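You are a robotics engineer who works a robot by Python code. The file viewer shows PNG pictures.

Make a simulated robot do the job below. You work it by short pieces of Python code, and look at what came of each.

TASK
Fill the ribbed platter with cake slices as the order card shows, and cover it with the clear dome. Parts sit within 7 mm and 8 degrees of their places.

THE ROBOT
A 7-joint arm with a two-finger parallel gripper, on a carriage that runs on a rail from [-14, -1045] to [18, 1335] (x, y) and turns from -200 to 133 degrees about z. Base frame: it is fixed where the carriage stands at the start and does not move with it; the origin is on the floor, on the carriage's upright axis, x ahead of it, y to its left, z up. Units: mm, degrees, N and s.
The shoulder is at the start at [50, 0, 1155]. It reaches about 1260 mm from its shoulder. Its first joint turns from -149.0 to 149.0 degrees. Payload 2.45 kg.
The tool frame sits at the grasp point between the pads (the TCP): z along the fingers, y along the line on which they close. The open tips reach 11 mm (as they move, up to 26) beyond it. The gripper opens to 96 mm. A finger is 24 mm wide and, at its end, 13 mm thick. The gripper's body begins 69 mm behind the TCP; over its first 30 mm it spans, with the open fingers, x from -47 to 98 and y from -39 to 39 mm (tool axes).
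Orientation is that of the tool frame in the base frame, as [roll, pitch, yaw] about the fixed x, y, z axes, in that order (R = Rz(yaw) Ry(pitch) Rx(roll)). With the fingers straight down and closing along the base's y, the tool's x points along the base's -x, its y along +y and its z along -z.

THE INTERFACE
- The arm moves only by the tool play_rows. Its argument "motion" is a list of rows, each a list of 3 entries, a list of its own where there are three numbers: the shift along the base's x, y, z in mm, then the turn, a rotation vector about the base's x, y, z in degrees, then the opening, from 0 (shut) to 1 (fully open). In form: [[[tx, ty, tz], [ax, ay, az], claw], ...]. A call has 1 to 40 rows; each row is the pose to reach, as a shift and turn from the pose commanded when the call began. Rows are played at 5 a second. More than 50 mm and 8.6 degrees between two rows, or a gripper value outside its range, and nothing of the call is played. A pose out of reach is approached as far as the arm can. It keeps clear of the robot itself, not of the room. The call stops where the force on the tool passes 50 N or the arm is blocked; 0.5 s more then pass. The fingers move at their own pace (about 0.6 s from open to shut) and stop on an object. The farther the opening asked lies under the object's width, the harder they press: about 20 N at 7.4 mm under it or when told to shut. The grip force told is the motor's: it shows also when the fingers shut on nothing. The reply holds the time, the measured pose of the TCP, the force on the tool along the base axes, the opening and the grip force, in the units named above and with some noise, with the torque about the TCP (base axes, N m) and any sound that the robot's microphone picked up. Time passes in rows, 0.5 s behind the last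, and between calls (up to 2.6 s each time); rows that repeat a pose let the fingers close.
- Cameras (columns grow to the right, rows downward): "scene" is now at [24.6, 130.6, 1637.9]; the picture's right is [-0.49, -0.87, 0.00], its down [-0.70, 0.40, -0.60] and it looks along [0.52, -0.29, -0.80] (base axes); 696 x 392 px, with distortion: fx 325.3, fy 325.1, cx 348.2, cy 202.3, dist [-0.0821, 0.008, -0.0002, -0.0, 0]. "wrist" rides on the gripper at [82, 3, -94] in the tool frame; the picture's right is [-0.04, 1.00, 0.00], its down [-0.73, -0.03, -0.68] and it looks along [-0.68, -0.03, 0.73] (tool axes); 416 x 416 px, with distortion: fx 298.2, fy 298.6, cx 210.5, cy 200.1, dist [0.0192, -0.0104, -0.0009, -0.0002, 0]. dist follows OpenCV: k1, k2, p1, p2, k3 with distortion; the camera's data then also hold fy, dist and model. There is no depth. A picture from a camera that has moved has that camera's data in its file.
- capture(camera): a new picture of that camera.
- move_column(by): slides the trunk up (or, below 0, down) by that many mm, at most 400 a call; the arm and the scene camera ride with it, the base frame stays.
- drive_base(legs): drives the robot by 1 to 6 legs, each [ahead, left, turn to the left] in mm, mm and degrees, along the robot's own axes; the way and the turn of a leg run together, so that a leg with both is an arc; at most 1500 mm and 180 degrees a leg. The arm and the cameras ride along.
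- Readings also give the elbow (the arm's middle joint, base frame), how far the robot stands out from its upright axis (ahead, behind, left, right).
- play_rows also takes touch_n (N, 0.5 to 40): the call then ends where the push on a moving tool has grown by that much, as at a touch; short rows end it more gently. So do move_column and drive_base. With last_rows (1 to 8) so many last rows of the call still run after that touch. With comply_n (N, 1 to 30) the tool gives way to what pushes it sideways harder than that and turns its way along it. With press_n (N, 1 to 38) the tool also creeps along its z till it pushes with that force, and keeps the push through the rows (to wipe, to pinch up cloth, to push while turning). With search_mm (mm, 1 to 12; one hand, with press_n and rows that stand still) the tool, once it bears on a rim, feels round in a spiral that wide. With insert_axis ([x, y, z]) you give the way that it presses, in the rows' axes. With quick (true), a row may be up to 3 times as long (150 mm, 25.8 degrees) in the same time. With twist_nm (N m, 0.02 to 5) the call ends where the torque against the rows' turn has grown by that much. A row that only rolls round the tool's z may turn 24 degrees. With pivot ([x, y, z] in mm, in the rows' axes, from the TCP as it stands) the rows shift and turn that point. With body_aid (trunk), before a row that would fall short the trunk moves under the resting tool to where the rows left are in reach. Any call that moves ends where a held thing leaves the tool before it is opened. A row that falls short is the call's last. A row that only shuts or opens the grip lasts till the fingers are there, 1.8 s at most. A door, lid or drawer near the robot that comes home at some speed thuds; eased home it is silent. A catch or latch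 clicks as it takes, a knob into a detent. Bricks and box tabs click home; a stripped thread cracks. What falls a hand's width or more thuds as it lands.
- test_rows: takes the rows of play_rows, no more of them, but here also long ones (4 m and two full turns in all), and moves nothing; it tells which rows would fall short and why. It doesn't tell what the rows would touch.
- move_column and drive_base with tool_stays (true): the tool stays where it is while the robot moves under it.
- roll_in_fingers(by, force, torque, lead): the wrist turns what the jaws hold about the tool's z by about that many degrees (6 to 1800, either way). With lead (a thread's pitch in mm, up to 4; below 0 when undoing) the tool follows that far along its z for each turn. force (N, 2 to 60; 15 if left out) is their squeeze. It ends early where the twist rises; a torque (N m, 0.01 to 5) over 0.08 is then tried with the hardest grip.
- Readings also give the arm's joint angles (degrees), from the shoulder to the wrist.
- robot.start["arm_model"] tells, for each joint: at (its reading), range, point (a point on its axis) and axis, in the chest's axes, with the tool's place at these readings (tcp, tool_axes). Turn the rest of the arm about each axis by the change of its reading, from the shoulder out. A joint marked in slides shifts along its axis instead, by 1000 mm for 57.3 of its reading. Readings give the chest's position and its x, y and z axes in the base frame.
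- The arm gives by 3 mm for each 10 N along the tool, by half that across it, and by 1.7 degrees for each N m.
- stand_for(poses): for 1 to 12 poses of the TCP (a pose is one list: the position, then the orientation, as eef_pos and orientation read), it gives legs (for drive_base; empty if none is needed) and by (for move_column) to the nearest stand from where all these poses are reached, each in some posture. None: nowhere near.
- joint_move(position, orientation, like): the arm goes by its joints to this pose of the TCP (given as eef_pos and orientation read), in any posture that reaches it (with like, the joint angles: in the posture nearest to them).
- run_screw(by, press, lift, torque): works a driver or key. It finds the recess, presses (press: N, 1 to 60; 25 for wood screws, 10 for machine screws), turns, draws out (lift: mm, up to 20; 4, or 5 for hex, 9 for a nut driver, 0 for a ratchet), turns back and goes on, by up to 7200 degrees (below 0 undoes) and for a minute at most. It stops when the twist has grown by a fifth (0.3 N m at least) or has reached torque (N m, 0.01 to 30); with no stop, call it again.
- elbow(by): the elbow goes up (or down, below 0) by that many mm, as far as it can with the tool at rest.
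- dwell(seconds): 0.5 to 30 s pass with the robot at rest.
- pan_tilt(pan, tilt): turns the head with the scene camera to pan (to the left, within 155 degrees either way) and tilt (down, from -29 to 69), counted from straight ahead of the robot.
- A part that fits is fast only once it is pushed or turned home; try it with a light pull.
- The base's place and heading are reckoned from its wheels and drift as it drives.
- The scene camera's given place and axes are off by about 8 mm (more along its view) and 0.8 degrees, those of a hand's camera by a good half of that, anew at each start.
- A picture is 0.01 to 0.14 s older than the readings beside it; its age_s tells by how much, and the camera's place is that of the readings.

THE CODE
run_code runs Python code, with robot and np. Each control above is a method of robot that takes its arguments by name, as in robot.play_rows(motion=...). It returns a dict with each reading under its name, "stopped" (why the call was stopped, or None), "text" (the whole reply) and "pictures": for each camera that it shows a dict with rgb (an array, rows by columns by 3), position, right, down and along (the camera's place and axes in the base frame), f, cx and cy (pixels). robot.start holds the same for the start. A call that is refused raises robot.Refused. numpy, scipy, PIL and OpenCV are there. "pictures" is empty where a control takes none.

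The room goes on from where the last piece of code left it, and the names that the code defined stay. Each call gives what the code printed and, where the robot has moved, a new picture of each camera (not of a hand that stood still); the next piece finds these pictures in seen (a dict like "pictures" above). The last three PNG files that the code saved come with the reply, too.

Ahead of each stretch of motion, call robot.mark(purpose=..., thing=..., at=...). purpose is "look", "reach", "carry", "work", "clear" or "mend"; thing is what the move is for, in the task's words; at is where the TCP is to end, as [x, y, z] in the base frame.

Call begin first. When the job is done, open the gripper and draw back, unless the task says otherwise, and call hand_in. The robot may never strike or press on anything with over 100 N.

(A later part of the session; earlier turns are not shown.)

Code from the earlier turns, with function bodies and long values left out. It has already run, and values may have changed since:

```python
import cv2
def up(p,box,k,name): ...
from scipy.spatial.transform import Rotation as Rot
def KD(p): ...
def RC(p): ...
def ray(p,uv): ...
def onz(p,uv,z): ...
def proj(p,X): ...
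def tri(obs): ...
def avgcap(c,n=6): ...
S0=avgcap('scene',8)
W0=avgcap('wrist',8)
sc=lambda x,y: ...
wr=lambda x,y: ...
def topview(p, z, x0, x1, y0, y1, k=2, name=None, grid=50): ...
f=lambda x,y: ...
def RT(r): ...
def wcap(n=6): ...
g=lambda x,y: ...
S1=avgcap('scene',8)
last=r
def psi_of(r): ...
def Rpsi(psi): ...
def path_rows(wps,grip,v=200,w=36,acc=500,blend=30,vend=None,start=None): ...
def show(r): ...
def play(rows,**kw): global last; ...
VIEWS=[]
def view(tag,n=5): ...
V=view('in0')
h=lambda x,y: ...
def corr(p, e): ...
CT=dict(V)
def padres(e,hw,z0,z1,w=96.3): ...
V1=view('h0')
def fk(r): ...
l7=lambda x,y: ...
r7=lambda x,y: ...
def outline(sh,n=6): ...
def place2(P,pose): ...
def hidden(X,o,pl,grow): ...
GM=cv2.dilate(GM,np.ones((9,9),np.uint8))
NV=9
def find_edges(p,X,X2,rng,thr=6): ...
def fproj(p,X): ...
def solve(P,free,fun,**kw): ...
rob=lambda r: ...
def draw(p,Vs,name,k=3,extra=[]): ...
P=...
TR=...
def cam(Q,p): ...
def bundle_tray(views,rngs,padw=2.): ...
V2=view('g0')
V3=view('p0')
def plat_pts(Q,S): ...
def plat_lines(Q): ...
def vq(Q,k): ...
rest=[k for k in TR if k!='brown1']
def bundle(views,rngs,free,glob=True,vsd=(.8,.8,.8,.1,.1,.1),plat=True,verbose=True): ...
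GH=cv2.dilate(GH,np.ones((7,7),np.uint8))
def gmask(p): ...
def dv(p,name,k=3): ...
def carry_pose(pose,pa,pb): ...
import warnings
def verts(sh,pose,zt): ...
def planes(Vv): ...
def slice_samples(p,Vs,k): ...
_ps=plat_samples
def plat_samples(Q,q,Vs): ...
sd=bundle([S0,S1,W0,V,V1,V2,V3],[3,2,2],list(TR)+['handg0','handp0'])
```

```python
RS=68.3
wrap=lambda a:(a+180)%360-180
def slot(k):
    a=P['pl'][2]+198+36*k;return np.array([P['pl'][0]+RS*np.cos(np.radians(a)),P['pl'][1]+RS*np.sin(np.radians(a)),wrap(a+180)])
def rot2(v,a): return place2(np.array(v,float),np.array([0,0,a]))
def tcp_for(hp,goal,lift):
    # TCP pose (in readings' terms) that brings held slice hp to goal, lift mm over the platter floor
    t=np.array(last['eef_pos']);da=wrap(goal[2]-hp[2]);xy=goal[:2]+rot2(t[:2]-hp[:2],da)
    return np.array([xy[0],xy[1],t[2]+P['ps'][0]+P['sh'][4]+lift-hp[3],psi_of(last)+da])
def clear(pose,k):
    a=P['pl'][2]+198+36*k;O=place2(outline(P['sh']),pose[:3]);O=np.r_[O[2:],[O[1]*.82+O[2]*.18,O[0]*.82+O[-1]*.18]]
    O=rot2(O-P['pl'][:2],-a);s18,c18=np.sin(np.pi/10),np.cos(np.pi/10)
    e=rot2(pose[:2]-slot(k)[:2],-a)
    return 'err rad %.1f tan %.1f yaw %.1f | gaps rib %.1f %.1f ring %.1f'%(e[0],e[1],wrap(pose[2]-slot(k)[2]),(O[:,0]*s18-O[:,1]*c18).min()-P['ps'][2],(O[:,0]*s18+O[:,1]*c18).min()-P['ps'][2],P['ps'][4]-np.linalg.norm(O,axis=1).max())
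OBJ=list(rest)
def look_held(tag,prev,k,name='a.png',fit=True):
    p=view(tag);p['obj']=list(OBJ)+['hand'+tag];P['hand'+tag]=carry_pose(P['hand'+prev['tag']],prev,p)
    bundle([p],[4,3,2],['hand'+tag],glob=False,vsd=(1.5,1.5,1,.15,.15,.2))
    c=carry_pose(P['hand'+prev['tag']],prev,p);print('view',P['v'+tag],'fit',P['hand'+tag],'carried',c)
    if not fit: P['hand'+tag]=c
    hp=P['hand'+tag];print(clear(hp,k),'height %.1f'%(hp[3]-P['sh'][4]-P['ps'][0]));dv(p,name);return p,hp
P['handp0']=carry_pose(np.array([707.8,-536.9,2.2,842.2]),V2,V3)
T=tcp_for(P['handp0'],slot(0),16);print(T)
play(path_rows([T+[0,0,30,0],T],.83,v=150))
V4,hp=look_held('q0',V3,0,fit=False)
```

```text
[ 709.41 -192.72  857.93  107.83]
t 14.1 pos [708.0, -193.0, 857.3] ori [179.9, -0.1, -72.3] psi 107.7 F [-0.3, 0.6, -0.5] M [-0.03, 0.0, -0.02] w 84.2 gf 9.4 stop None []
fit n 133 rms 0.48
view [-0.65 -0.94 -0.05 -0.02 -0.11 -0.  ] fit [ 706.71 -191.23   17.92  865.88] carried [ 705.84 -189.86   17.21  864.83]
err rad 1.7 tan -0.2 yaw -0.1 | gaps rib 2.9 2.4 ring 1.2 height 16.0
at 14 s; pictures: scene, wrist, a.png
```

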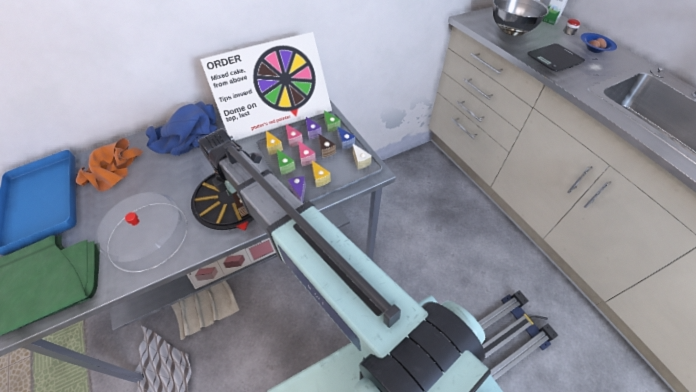

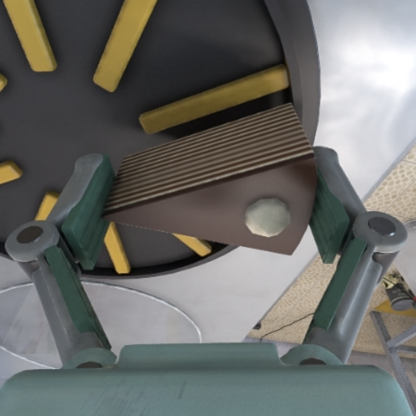

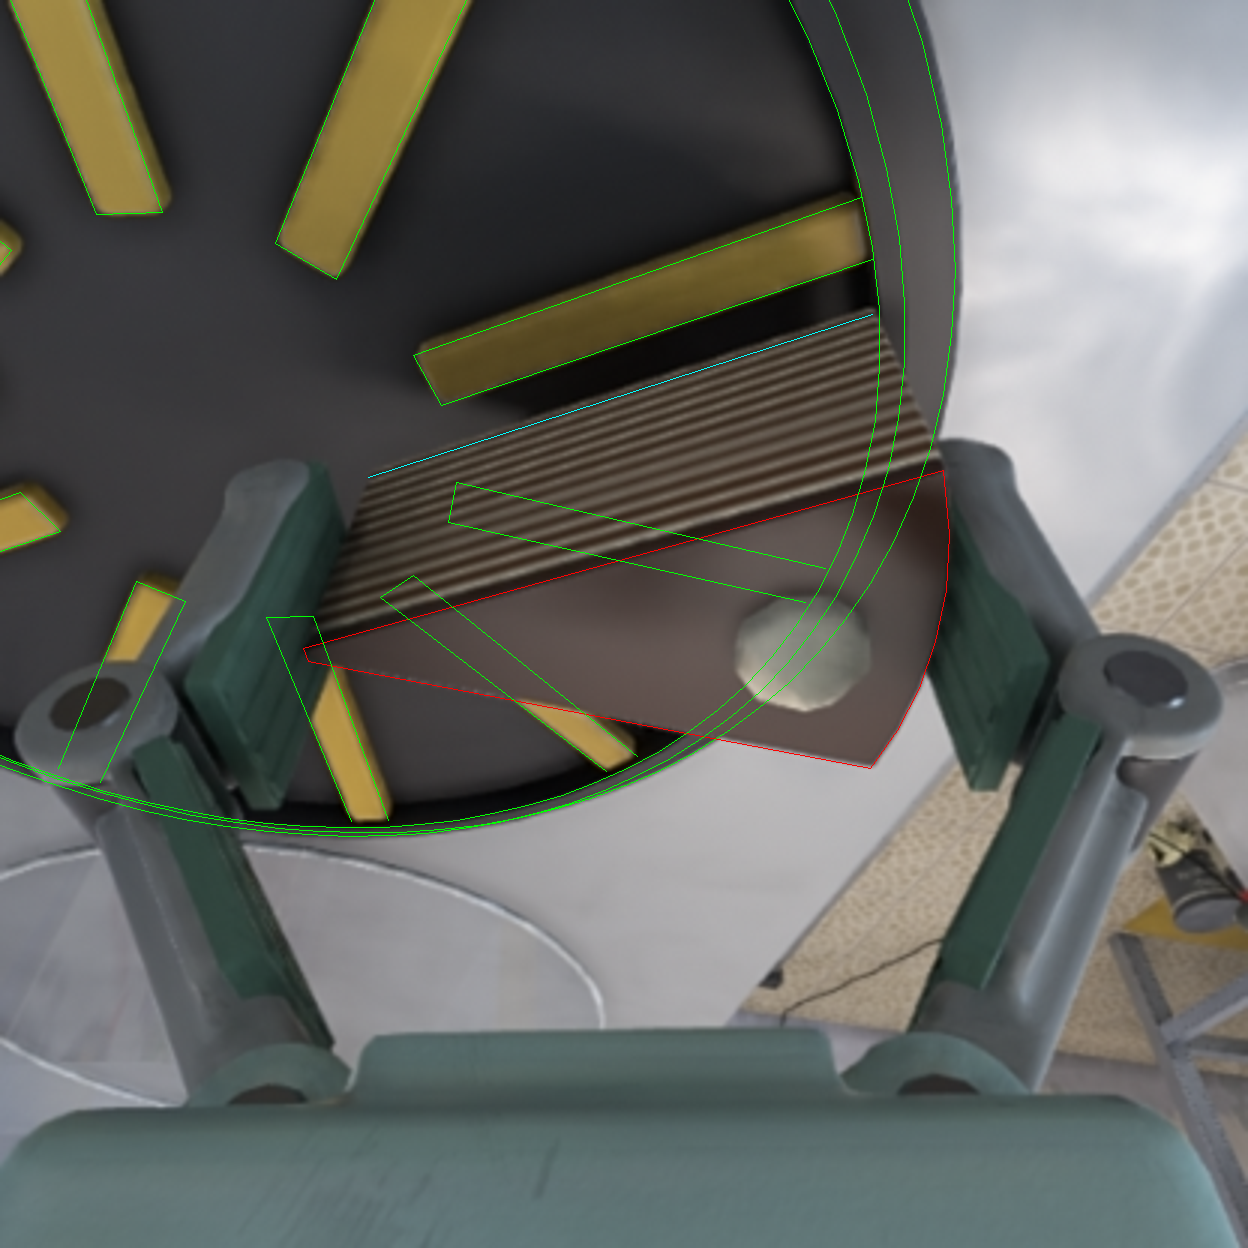

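```python
T=tcp_for(hp,slot(0),-0.5);print(T)
play(path_rows([T+[0,0,9,0],T],.83,v=30,blend=3),touch_n=2.5)
print(last['text'])
V5,hp=look_held('r0',V4,0,fit=False)
```

```text
[ 709.73 -192.7   840.76  107.79]
t 15.7 pos [708.0, -193.1, 843.4] ori [-180.0, -0.1, -72.3] psi 107.7 F [0.1, 0.2, 0.8] M [0.04, -0.03, -0.02] w 84.2 gf 10.0 stop stopped in row 4: the force on the tool changed by as much as was asked; the commanded pose now lies on the row's line, as far along as the tool got []
time: 15.7
eef_pos: [708.0, -193.1, 843.4]
orientation: [-180.0, -0.1, -72.3]
wrist_force: [0.1, 0.2, 0.8]
moment: [0.04, -0.03, -0.02]
grip_width: 84.2
grasp_force: 10.0
joint angles: [-10.5, 81.9, 7.1, 5.6, -0.1, -81.9, -97.3]
elbow: [612.2, -209.8, 1072.9]
joints allow a turn about the tool's z of: [270.0, -70.0]
trunk travel left (down, up): [-660.0, 50.0]
robot x, y, heading: [-4.8, -315.3, 0.1]
stands out: [775.0, 267.0, 1860.0, 943.0]
chest position: [-4.6, -312.9, 1154.6]
chest axes: [[1.0, -0.0029, 0.0], [0.0029, 1.0, 0.0], [0.0, 0.0, 1.0]]
head pan, tilt: [-29.5, 53.4]
stopped in row 4: the force on the tool changed by as much as was asked; the commanded pose now lies on the row's line, as far along as the tool got
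fit n 138 rms 0.53
view [ 0.01 -2.79  0.33 -0.09 -0.03  0.  ] fit [ 707.6  -189.76   17.3   849.56] carried [ 707.44 -189.     17.23  849.08]
err rad -0.0 tan -0.6 yaw -0.1 | gaps rib 2.7 1.5 ring 3.0 height 0.3
at 16 s; pictures: scene, wrist, a.png
```

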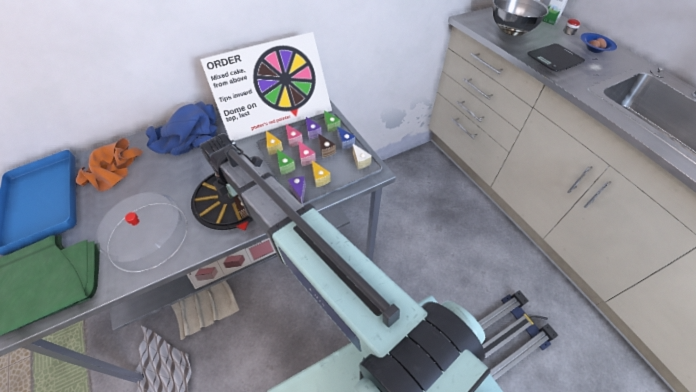

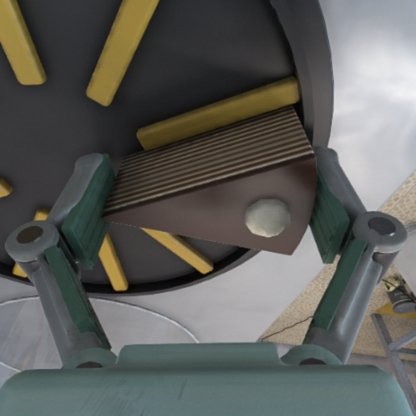

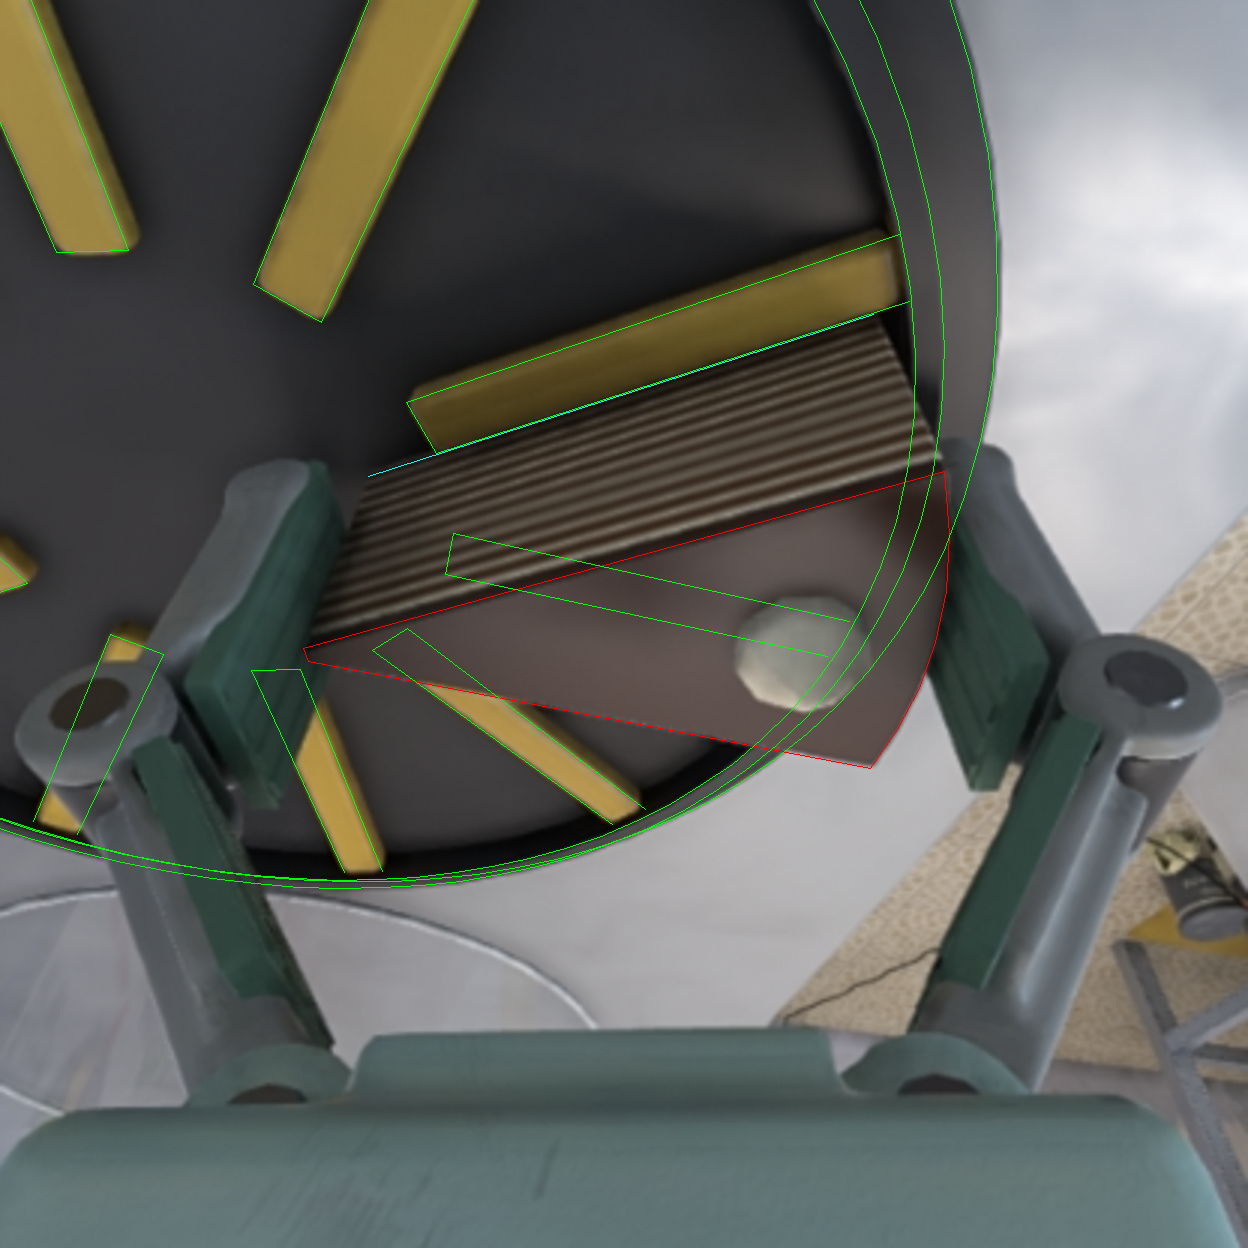

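```python
P['k0']=hp[:3].copy();OBJ.append('k0')
CTc=corr(CT,P['E']);CIN=CTc['position'].copy();RIN=RC(CTc)
def tcp_vis(p):
    q=cam(P,p);Rt=RC(q)@RIN.T;e=Rot.from_matrix(Rt).as_euler('xyz',degrees=True);ps_=wrap(e[2]-180)
    return np.r_[q['position']-Rpsi(ps_).apply(CIN),ps_]
for p in VIEWS: print(p['tag'],tcp_vis(p),p['tcp'])
def inhand(hp,t): return np.r_[Rpsi(t[3]).inv().apply(np.array([hp[0],hp[1],hp[3]])-t[:3]),wrap(t[3]-hp[2])]
print('in hand',inhand(hp,tcp_vis(V5)))
CIN[1]-=inhand(hp,tcp_vis(V5))[1];print(CIN)
CMD=tcp_vis(V5);print(CMD)
def st(): return {'eef_pos':CMD[:3],'orientation':[180,0,CMD[3]+180]}
def go(wps,grip,pre=[],post=None,kw={},**k):
    global CMD
    rows=list(pre)+path_rows(wps,grip,start=st(),**k)
    if post is not None: rows+=[[rows[-1][0],rows[-1][1],g_] for g_ in post]
    r=play(rows,**kw)
    CMD=np.array(wps[-1],float) if r['stopped'] is None else np.r_[r['eef_pos'],psi_of(r)]
    return r
def tcp_for(hp,goal,lift):
    t=CMD;da=wrap(goal[2]-hp[2]);xy=goal[:2]+rot2(t[:2]-hp[:2],da)
    return np.array([xy[0],xy[1],t[2]+P['ps'][0]+P['sh'][4]+lift-hp[3],t[3]+da])
def grasp_pose(n,side,bias=0):
    # bias: fingers shifted to the slice's left (seen from crust to tip) = clockwise side on the platter
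    x,y,a=P[n];o=rot2([0,bias],a);return np.array([x+o[0],y+o[1],834.5,wrap(a+side)])
OPEN=[[[0,0,0],[0,0,0],1.0]]
def release():
    T=CMD.copy();T[2]=885
    robot.mark(purpose='clear',thing=THING,at=T[:3].round(1).tolist())
    return go([T],1,pre=OPEN,v=120)
THING='brown cake slice';release()
V6=view('u0');V6['obj']=list(OBJ)
bundle([V6],[4,3,2],['k0'],glob=False,vsd=(1.5,1.5,1.5,.15,.15,.2));print(clear(P['k0'],0),tcp_vis(V6),CMD);dv(V6,'a.png')
THING='yellow cake slice';G=grasp_pose('yellow1',90,1.0)
robot.mark(purpose='reach',thing=THING,at=G[:3].round(1).tolist())
go([CMD+[0,-15,22,0],G+[0,0,75,0],G+[0,0,34,0]],1,v=200,blend=30)
V7=view('h1');V7['obj']=list(OBJ)
bundle([V7],[6,4,3,2],[],glob=False,vsd=(1.5,1.5,1.5,.15,.15,.2));print(tcp_vis(V7),CMD);dv(V7,'b.png')
```

```text
in0 [ 698.35 -609.52  945.83   89.87] [ 699.  -609.7  944.6]
h0 [ 706.9  -540.31  879.37   89.85] [ 708.3 -539.4  877.7]
g0 [ 707.94 -540.44  834.79   92.67] [ 707.9 -539.7  834.8]
p0 [ 726.56 -261.07  930.48  107.14] [ 727.3 -260.7  931.2]
q0 [ 706.78 -193.27  857.42  107.68] [ 708.  -193.   857.3]
r0 [ 708.41 -192.7   841.37  107.7 ] [ 708.  -193.1  843.4]
in hand [-3.82 -0.2  -7.71 90.47]
[ 81.26   4.76 -91.5 ]
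[ 708.6  -192.64  841.37  107.7 ]
t 17.4 pos [710.6, -191.2, 884.7] ori [-180.0, -0.1, -72.3] psi 107.7 F [-1.1, 0.1, -0.3] M [0.0, -0.02, -0.01] w 95.8 gf 0.1 stop None []
fit n 210 rms 0.5
err rad 0.0 tan 0.3 yaw 0.5 | gaps rib 1.5 2.3 ring 2.9 [ 710.14 -192.36  884.16  107.72] [ 708.6  -192.64  885.    107.7 ]
t 19.9 pos [708.7, -455.3, 869.1] ori [179.9, -0.1, -89.3] psi 90.7 F [-0.1, -0.8, 0.3] M [0.03, 0.04, 0.0] w 95.8 gf 0.0 stop None []
fit n 322 rms 0.63
[ 707.68 -455.43  869.82   90.72] [ 707.81 -456.53  868.5    90.76]
at 20 s; pictures: scene, wrist, a.png, b.png
```

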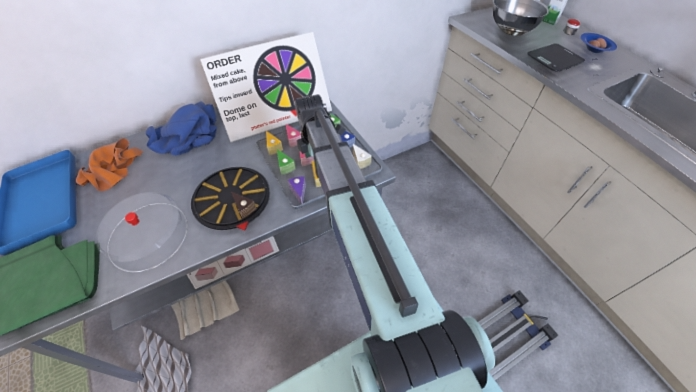

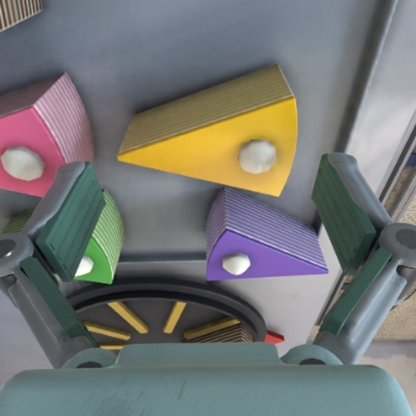

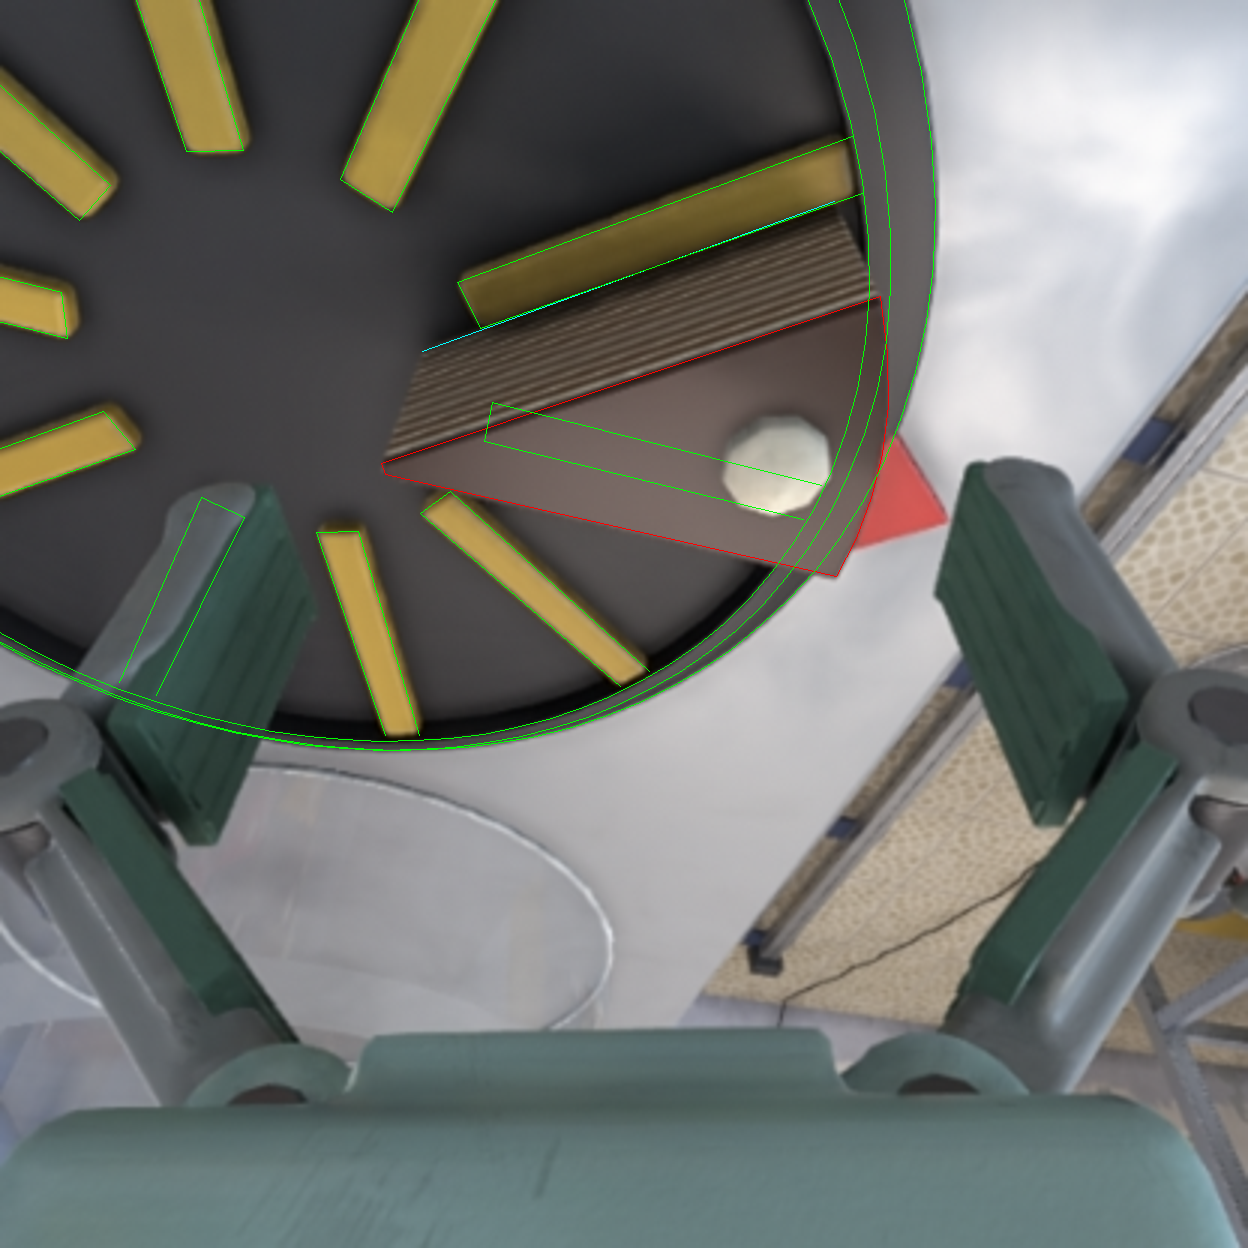

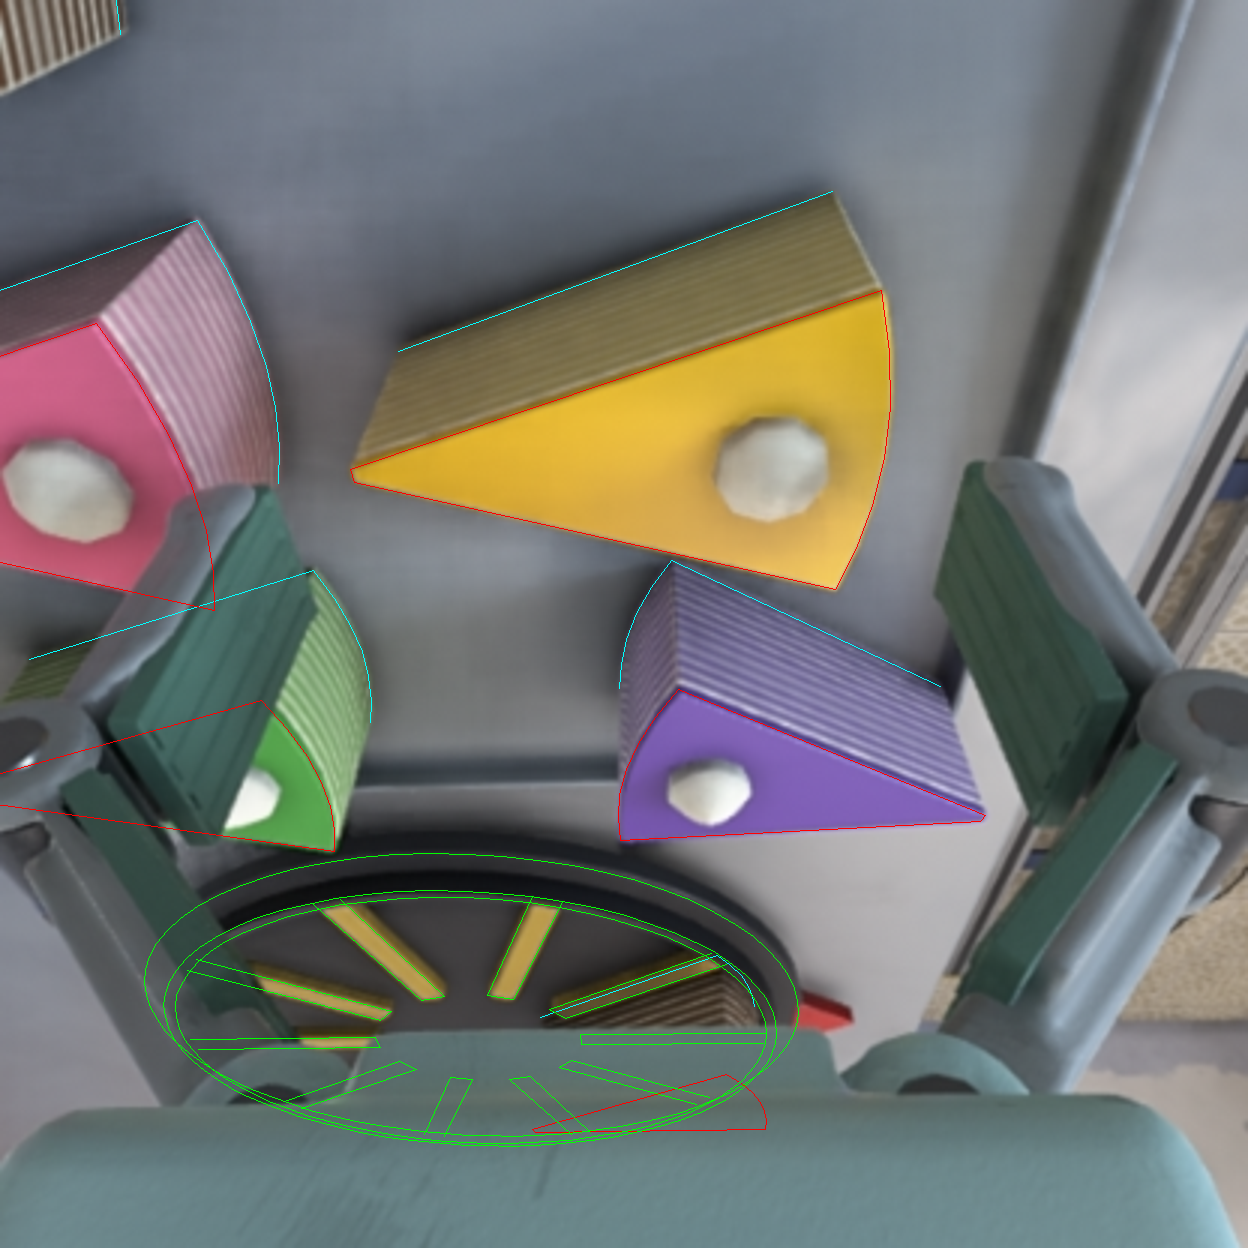

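```python
_ss=slice_samples
def slice_samples(p,Vs,k):
    I,J,T=_ss(p,Vs,k);Vv=Vs[k]
    if np.linalg.norm(Vv[0,:2]-P['pl'][:2])<110 and Vv[NV,2]<P['ps'][0]+10:
        X=Vv[I]*(1-T[:,None])+Vv[J]*T[:,None];ok=X[:,2]>P['ps'][0]+10;return I[ok],J[ok],T[ok]
    return I,J,T
VSD=(1.3,1.3,1.3,.13,.13,.15)
ALL=[S0,S1,W0]
def global_fit():
    global CIN,RIN
    vs=ALL+VIEWS;keys=sorted({k for p in vs for k in p['obj']})
    sd=bundle(vs,[2.5,2],keys,vsd=VSD)
    for k in ['sh','zt','E','pl','ps']+[k for k in keys if not k.startswith('hand')]: print(k,P[k],sd[k])
    c=corr(CT,P['E']);CIN=c['position'].copy();RIN=RC(c);print(CIN)
import time;t=time.time();global_fit();print(time.time()-t)
print([inhand(P['hand'+p['tag']],tcp_vis(p)) for p in (V2,V3,V4,V5)])
CIN[1]-=inhand(P['handg0'],tcp_vis(V2))[1]
def grip_and_carry(n,k,side,bias,pv,lift=28):
    global CMD,hp,PV
    CMD=tcp_vis(pv);G=grasp_pose(n,side,bias);G[3]=CMD[3]+wrap(G[3]-CMD[3]);print('to grasp',G-CMD)
    assert np.abs((G-CMD)[[0,1,3]]).max()<6
    r=go([G+[0,0,22,0],G],1,v=80,blend=6);assert r['stopped'] is None and abs(r['wrist_force'][2])<3
    r=play([[[0,0,0],[0,0,0],0.83]]);assert 82<r['grip_width']<87 and r['grasp_force']>4
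    OBJ.remove(n);p=view('g%d_'%k);p['obj']=OBJ+['hand'+p['tag']];P['hand'+p['tag']]=np.r_[P[n],P['zt']]
    bundle([p],[5,3,2],['hand'+p['tag']],glob=False,vsd=VSD);hp=P['hand'+p['tag']];print('held',hp,'was',P[n],'in hand',inhand(hp,tcp_vis(p)),tcp_vis(p)-CMD);dv(p,'b.png')
    assert np.abs(hp-np.r_[P[n],P['zt']]).max()<4
    CMD=tcp_vis(p);T=tcp_for(hp,slot(k),lift);T[3]=wrap(T[3])
    robot.mark(purpose='carry',thing=THING,at=(T[:3]-[0,0,lift]).round(1).tolist())
    r=go([[*CMD[:2],922,CMD[3]],[*T[:2],925,T[3]],T],.83,v=200,blend=25);assert r['stopped'] is None
    PV,hp=look_held('q%d_'%k,p,k,fit=False);CMD0=CMD;CMD=tcp_vis(PV);print('off cmd',CMD-CMD0);finger_gap(CMD)
def finger_gap(t,w=84):
    out=[]
    for m in OBJ:
        if m[0]=='k':
            O=place2(outline(P['sh']),P[m]);O=np.r_[[O[1]+(O[2]-O[1])*u for u in np.linspace(0,.3,20)],[O[0]+(O[-1]-O[0])*u for u in np.linspace(0,.3,20)]]
            L=Rpsi(t[3]).inv().apply(np.c_[O-t[:2],0*O[:,0]]);dx=abs(L[:,0])-12;dy=abs(abs(L[:,1])-w/2-10)-10
            d=np.where((dx<0)&(dy<0),np.maximum(dx,dy),np.hypot(dx.clip(0),dy.clip(0))).min()
            if d<8: out.append((m,round(d,1)))
    print('finger gaps',out);return min([q[1] for q in out]+[9])
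grip_and_carry('yellow1',9,90,1.0,V7)
```

```text
fit n 5276 rms 0.41
sh [83.84  1.23 27.16  4.48 40.13  1.34] [0.22 0.11 0.08 0.09 0.19 0.19]
zt [843.05] [1.26]
E [ 1.34 -0.44  2.92  0.31  0.28 -0.11] [0.35 0.75 0.98 0.06 0.1  0.1 ]
pl [ 772.68 -168.6    -0.71] [0.7  0.9  0.14]
ps [809.85   4.71   4.77  40.04 112.92 117.15   7.27 126.99] [1.28 0.16 0.05 0.14 0.32 0.35 0.16 0.36]
blue [ 819.34 -616.3     2.27] [0.81 0.79 0.28]
brown1 [ 708.55 -536.89    2.65] [0.62 0.66 0.23]
brown2 [ 819.14 -536.3     0.51] [0.71 0.73 0.24]
green1 [ 817.15 -376.14    1.14] [0.62 0.76 0.32]
green2 [ 929.52 -615.19    0.92] [1.15 1.01 0.69]
k0 [ 707.37 -189.17   17.61] [0.67 0.85 0.42]
pink1 [ 817.59 -456.87   -2.1 ] [0.64 0.73 0.3 ]
pink2 [ 928.96 -455.69    1.65] [0.97 0.92 0.7 ]
purple1 [ 667.86 -369.18  166.21] [0.53 0.68 0.3 ]
purple2 [ 929.49 -535.43   -1.22] [0.9  0.9  0.62]
white [ 708.93 -617.49   -0.55] [0.73 0.72 0.19]
yellow1 [ 707.86 -457.27    0.58] [0.55 0.64 0.21]
yellow2 [ 927.16 -376.06   -1.53] [0.95 0.95 0.71]
[ 81.39   4.53 -91.34]
26.816555500030518
[array([-4.23,  0.32, -6.75, 90.59]), array([-4.52,  0.62, -7.03, 90.39]), array([-4.24,  0.23, -7.07, 90.46]), array([-2.88, -0.23, -8.18, 90.99])]
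to grasp [  0.63  -1.39 -35.8   -0.16]
t 21.2 pos [710.3, -457.1, 832.9] ori [179.8, -0.1, -89.3] psi 90.7 F [-1.3, -0.7, 0.6] M [0.01, 0.03, 0.03] w 95.8 gf 0.0 stop None []
t 21.7 pos [710.3, -457.1, 832.9] ori [179.9, -0.1, -89.3] psi 90.7 F [-0.5, -0.7, 0.3] M [0.02, -0.04, -0.03] w 83.9 gf 7.3 stop None ['mean force: [-0.16, -0.11, 0.2]']
fit n 132 rms 0.48
held [ 708.78 -459.35    0.52  844.23] was [ 707.86 -457.27    0.58] in hand [ 1.21 -0.42 -9.15 90.41] [ 0.48 -1.88  0.58  0.35]
t 24.8 pos [709.6, -144.9, 868.3] ori [-179.9, 0.1, -108.5] psi 71.5 F [0.0, 0.3, -0.8] M [0.0, -0.04, 0.02] w 83.9 gf 9.5 stop None []
fit n 117 rms 0.61
view [ 0.96  0.16  3.    0.13 -0.05  0.12] fit [ 710.56 -144.41  -18.6   873.71] carried [ 710.27 -144.41  -18.85  873.75]
err rad -1.4 tan -2.9 yaw -0.1 | gaps rib 4.4 -1.2 ring 4.0 height 23.8
off cmd [ 1.78  2.08 -4.6  -0.14]
finger gaps [('k0', np.float64(6.6))]
at 25 s; pictures: scene, wrist, b.png, a.png
```

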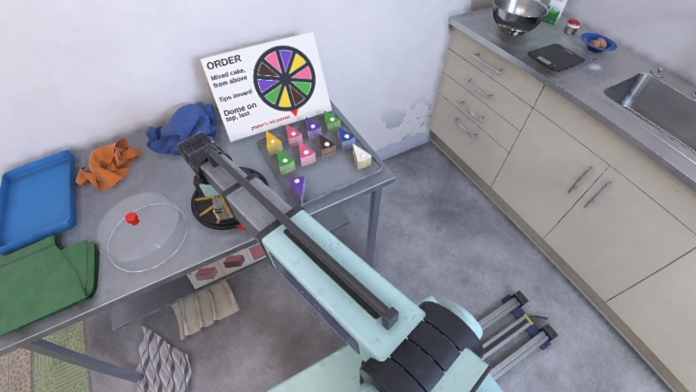

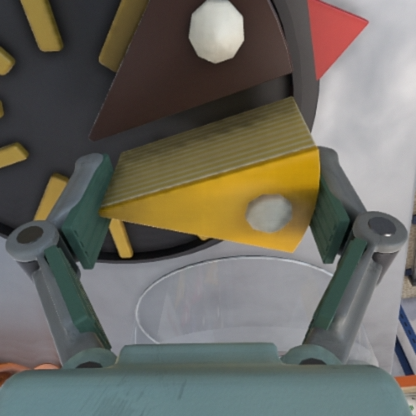

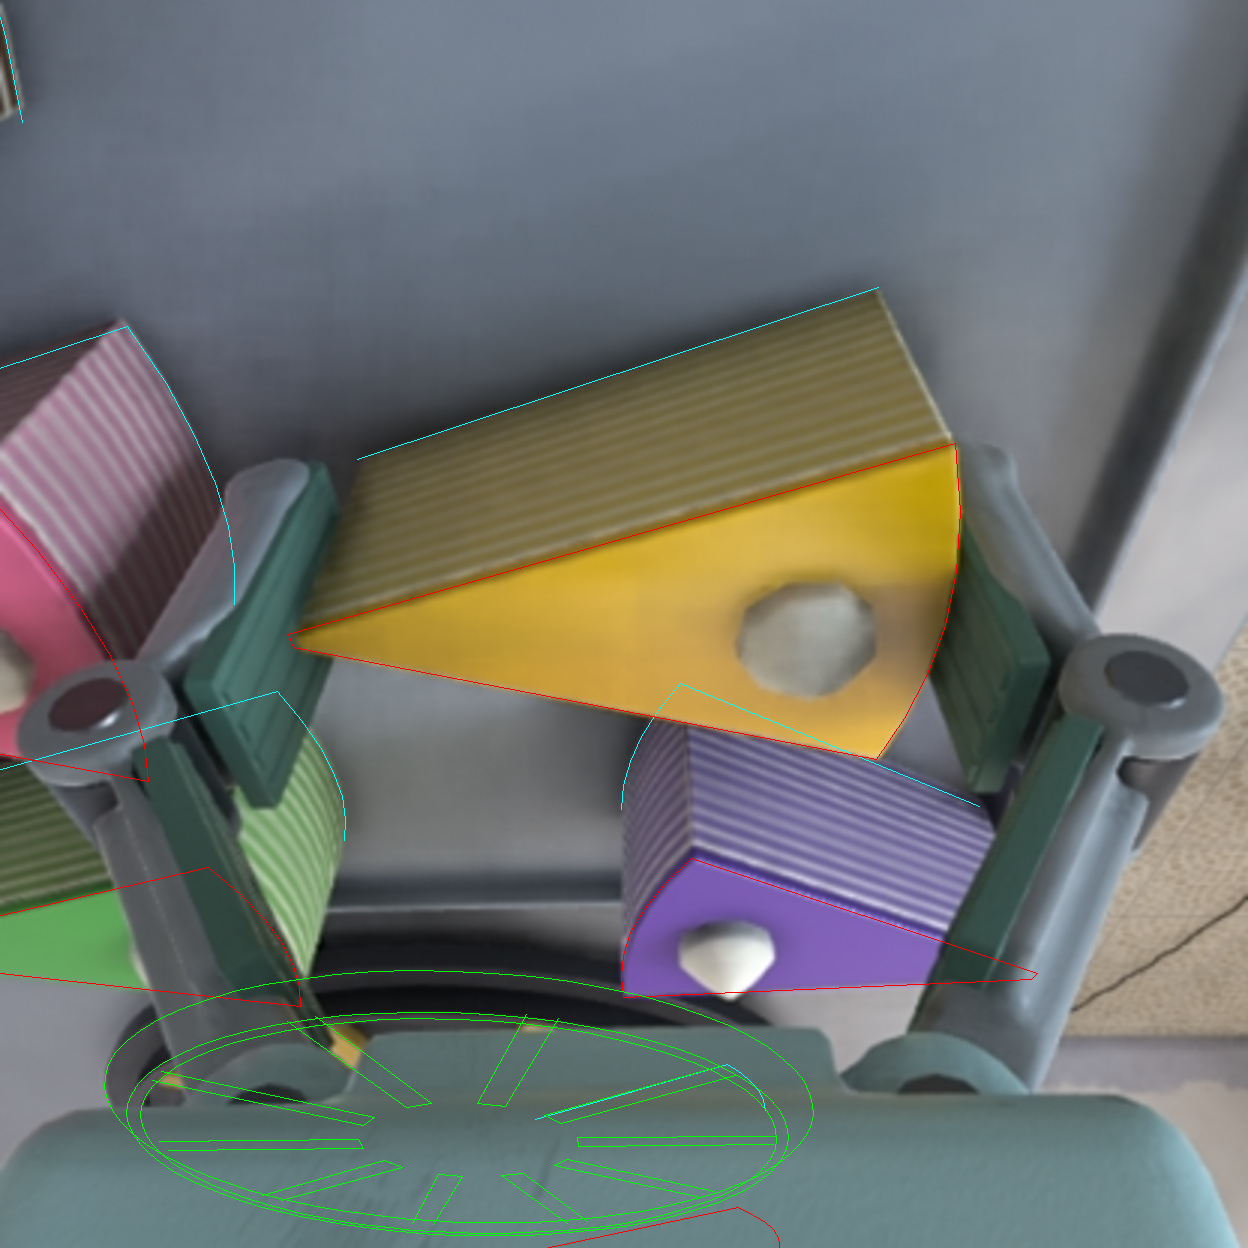

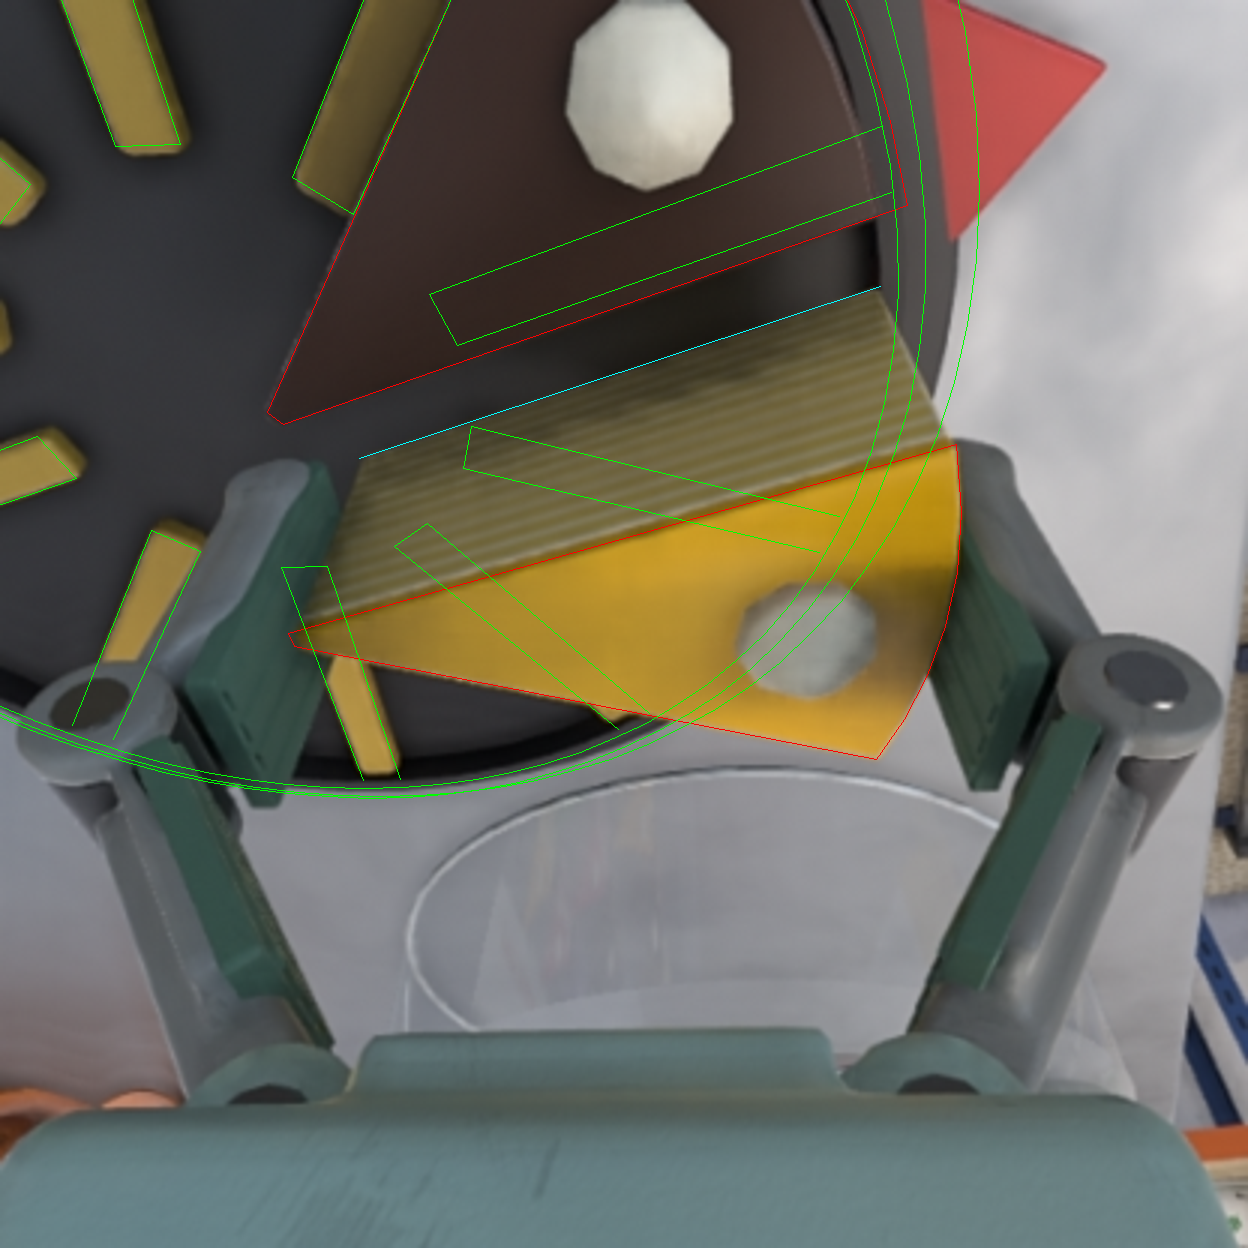

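```python
def grads(p):
    if 'gx' not in p:
        im=cv2.GaussianBlur(np.sqrt(p['rgb'].astype(np.float32)+8)*20,(0,0),.8)
        p['gx']=cv2.Sobel(im,cv2.CV_32F,1,0)/8;p['gy']=cv2.Sobel(im,cv2.CV_32F,0,1)/8
    return p['gx'],p['gy']
_gm=gmask;ZM=np.zeros((416,416),np.uint8)
def gmask(p): return ZM if p.get('nomask') else _gm(p)
_fe=find_edges
def find_edges(p,X,X2,rng,thr=6):
    if p.get('w',96)<87 and 'tcp' in p and len(X)>0:
        L=(X-p['tcp'])@p['Rt']
        if abs(L[:,0]).max()<36 and abs(L[:,1]).max()<48: p=dict(p,nomask=True)
    return _fe(p,X,X2,rng,thr)
def coarse(p,keys,plat,R=5,sig=3.):
    gx,gy=grads(p);q=cam(P,p);Vs={k:vq(P,k) for k in p['obj']};A=[];B=[]
    for k in keys:
        I,J,T=slice_samples(q,Vs,k);X=Vs[k][I]*(1-T[:,None])+Vs[k][J]*T[:,None];A.append(X);B.append(X+(Vs[k][J]-Vs[k][I])*.02)
    if plat: S=plat_samples(P,q,Vs);A.append(plat_pts(P,S));B.append(plat_pts(P,S+[0,0,.02,0]))
    X=np.concatenate(A);X2=np.concatenate(B)
    ok=((X-q['position'])@q['along'])/np.linalg.norm(X-q['position'],axis=1)>.6;X,X2=X[ok],X2[ok]
    uv=fproj(q,X);tg=fproj(q,X2)-uv;tg/=np.linalg.norm(tg,axis=1)[:,None];ok=(uv.min(1)>8)&(uv.max(1)<407)
    ui=uv.round().astype(int).clip(0,415)
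    if plat: ok&=gmask(p)[ui[:,1],ui[:,0]]==0
    X,tg=X[ok],tg[ok];a=np.arange(-R,R+.01,.5);D=np.stack(np.meshgrid(a,a,a[::2]),-1).reshape(-1,3)@RC(q).T
    U=fproj(q,(X[None]+D[:,None]).reshape(-1,3)).astype(np.float32).reshape(len(D),len(X),2)
    G=np.linalg.norm(cv2.remap(gx,U[...,0],U[...,1],cv2.INTER_LINEAR)*-tg[None,:,1,None]+cv2.remap(gy,U[...,0],U[...,1],cv2.INTER_LINEAR)*tg[None,:,0,None],axis=2)
    sc_=(G/(G+12)).mean(1)-.004*(D**2).sum(1)/sig**2;i=sc_.argmax();return D[i],sc_[i]
def locate(p,free=[],hand=False):
    P['v'+p['tag']]=np.zeros(6);hk='hand'+p['tag'];has=hk in p['obj']
    d,sc_=coarse(p,[k for k in p['obj'] if k!=hk],True);P['v'+p['tag']][:3]=-RC(p).T@d
    if has:
        if not hand: P[hk]=P[hk]-[d[0],d[1],0,d[2]]
        d2,s2=coarse(p,[hk],False,3);P[hk]=P[hk]+[d2[0],d2[1],0,d2[2]]
    bundle([p],[2.5,2,2],free+[hk]*has,glob=False,vsd=(2,2,2,.15,.15,.2));print('view',p['tag'],P['v'+p['tag']],'score %.2f'%sc_)
def look_held(tag,prev,k,name='a.png',p=None):
    p=p or view(tag);p['obj']=list(OBJ)+['hand'+tag];P['v'+tag]=np.zeros(6);P['hand'+tag]=carry_pose(P['hand'+prev['tag']],prev,p)
    locate(p);c=carry_pose(P['hand'+prev['tag']],prev,p);print('held: fit - carried',P['hand'+tag]-c)
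    hp=P['hand'+tag]=(P['hand'+tag]+c)/2
    print(clear(hp,k),'height %.1f'%(hp[3]-P['sh'][4]-P['ps'][0]),'in hand',inhand(hp,tcp_vis(p)));dv(p,name);return p,hp
pg=VIEWS[-2];P['hand'+pg['tag']]=np.r_[P['yellow1'],P['zt']];locate(pg,hand=True);print(P['hand'+pg['tag']],inhand(P['hand'+pg['tag']],tcp_vis(pg)));dv(pg,'b.png')
PV,hp=look_held(PV['tag'],pg,9,p=PV);CMD=tcp_vis(PV);finger_gap(CMD)
```

```text
fit n 155 rms 0.53
view g9_ [-0.04  0.32 -0.46  0.07  0.04 -0.15] score 0.56
[ 708.6  -457.81    0.86  843.28] [ 0.77 -0.22 -8.61 90.04]
fit n 157 rms 0.49
view q9_ [ 3.19  0.54 -1.29 -0.03 -0.12  0.02] score 0.60
held: fit - carried [ 0.25  0.09  0.19 -0.1 ]
err rad 0.9 tan -1.1 yaw 0.3 | gaps rib 3.1 1.3 ring 1.8 height 26.8 in hand [ 0.09 -0.86 -9.17 89.95]
finger gaps [('k0', np.float64(4.0))]
at 25 s; pictures: b.png, a.png
```

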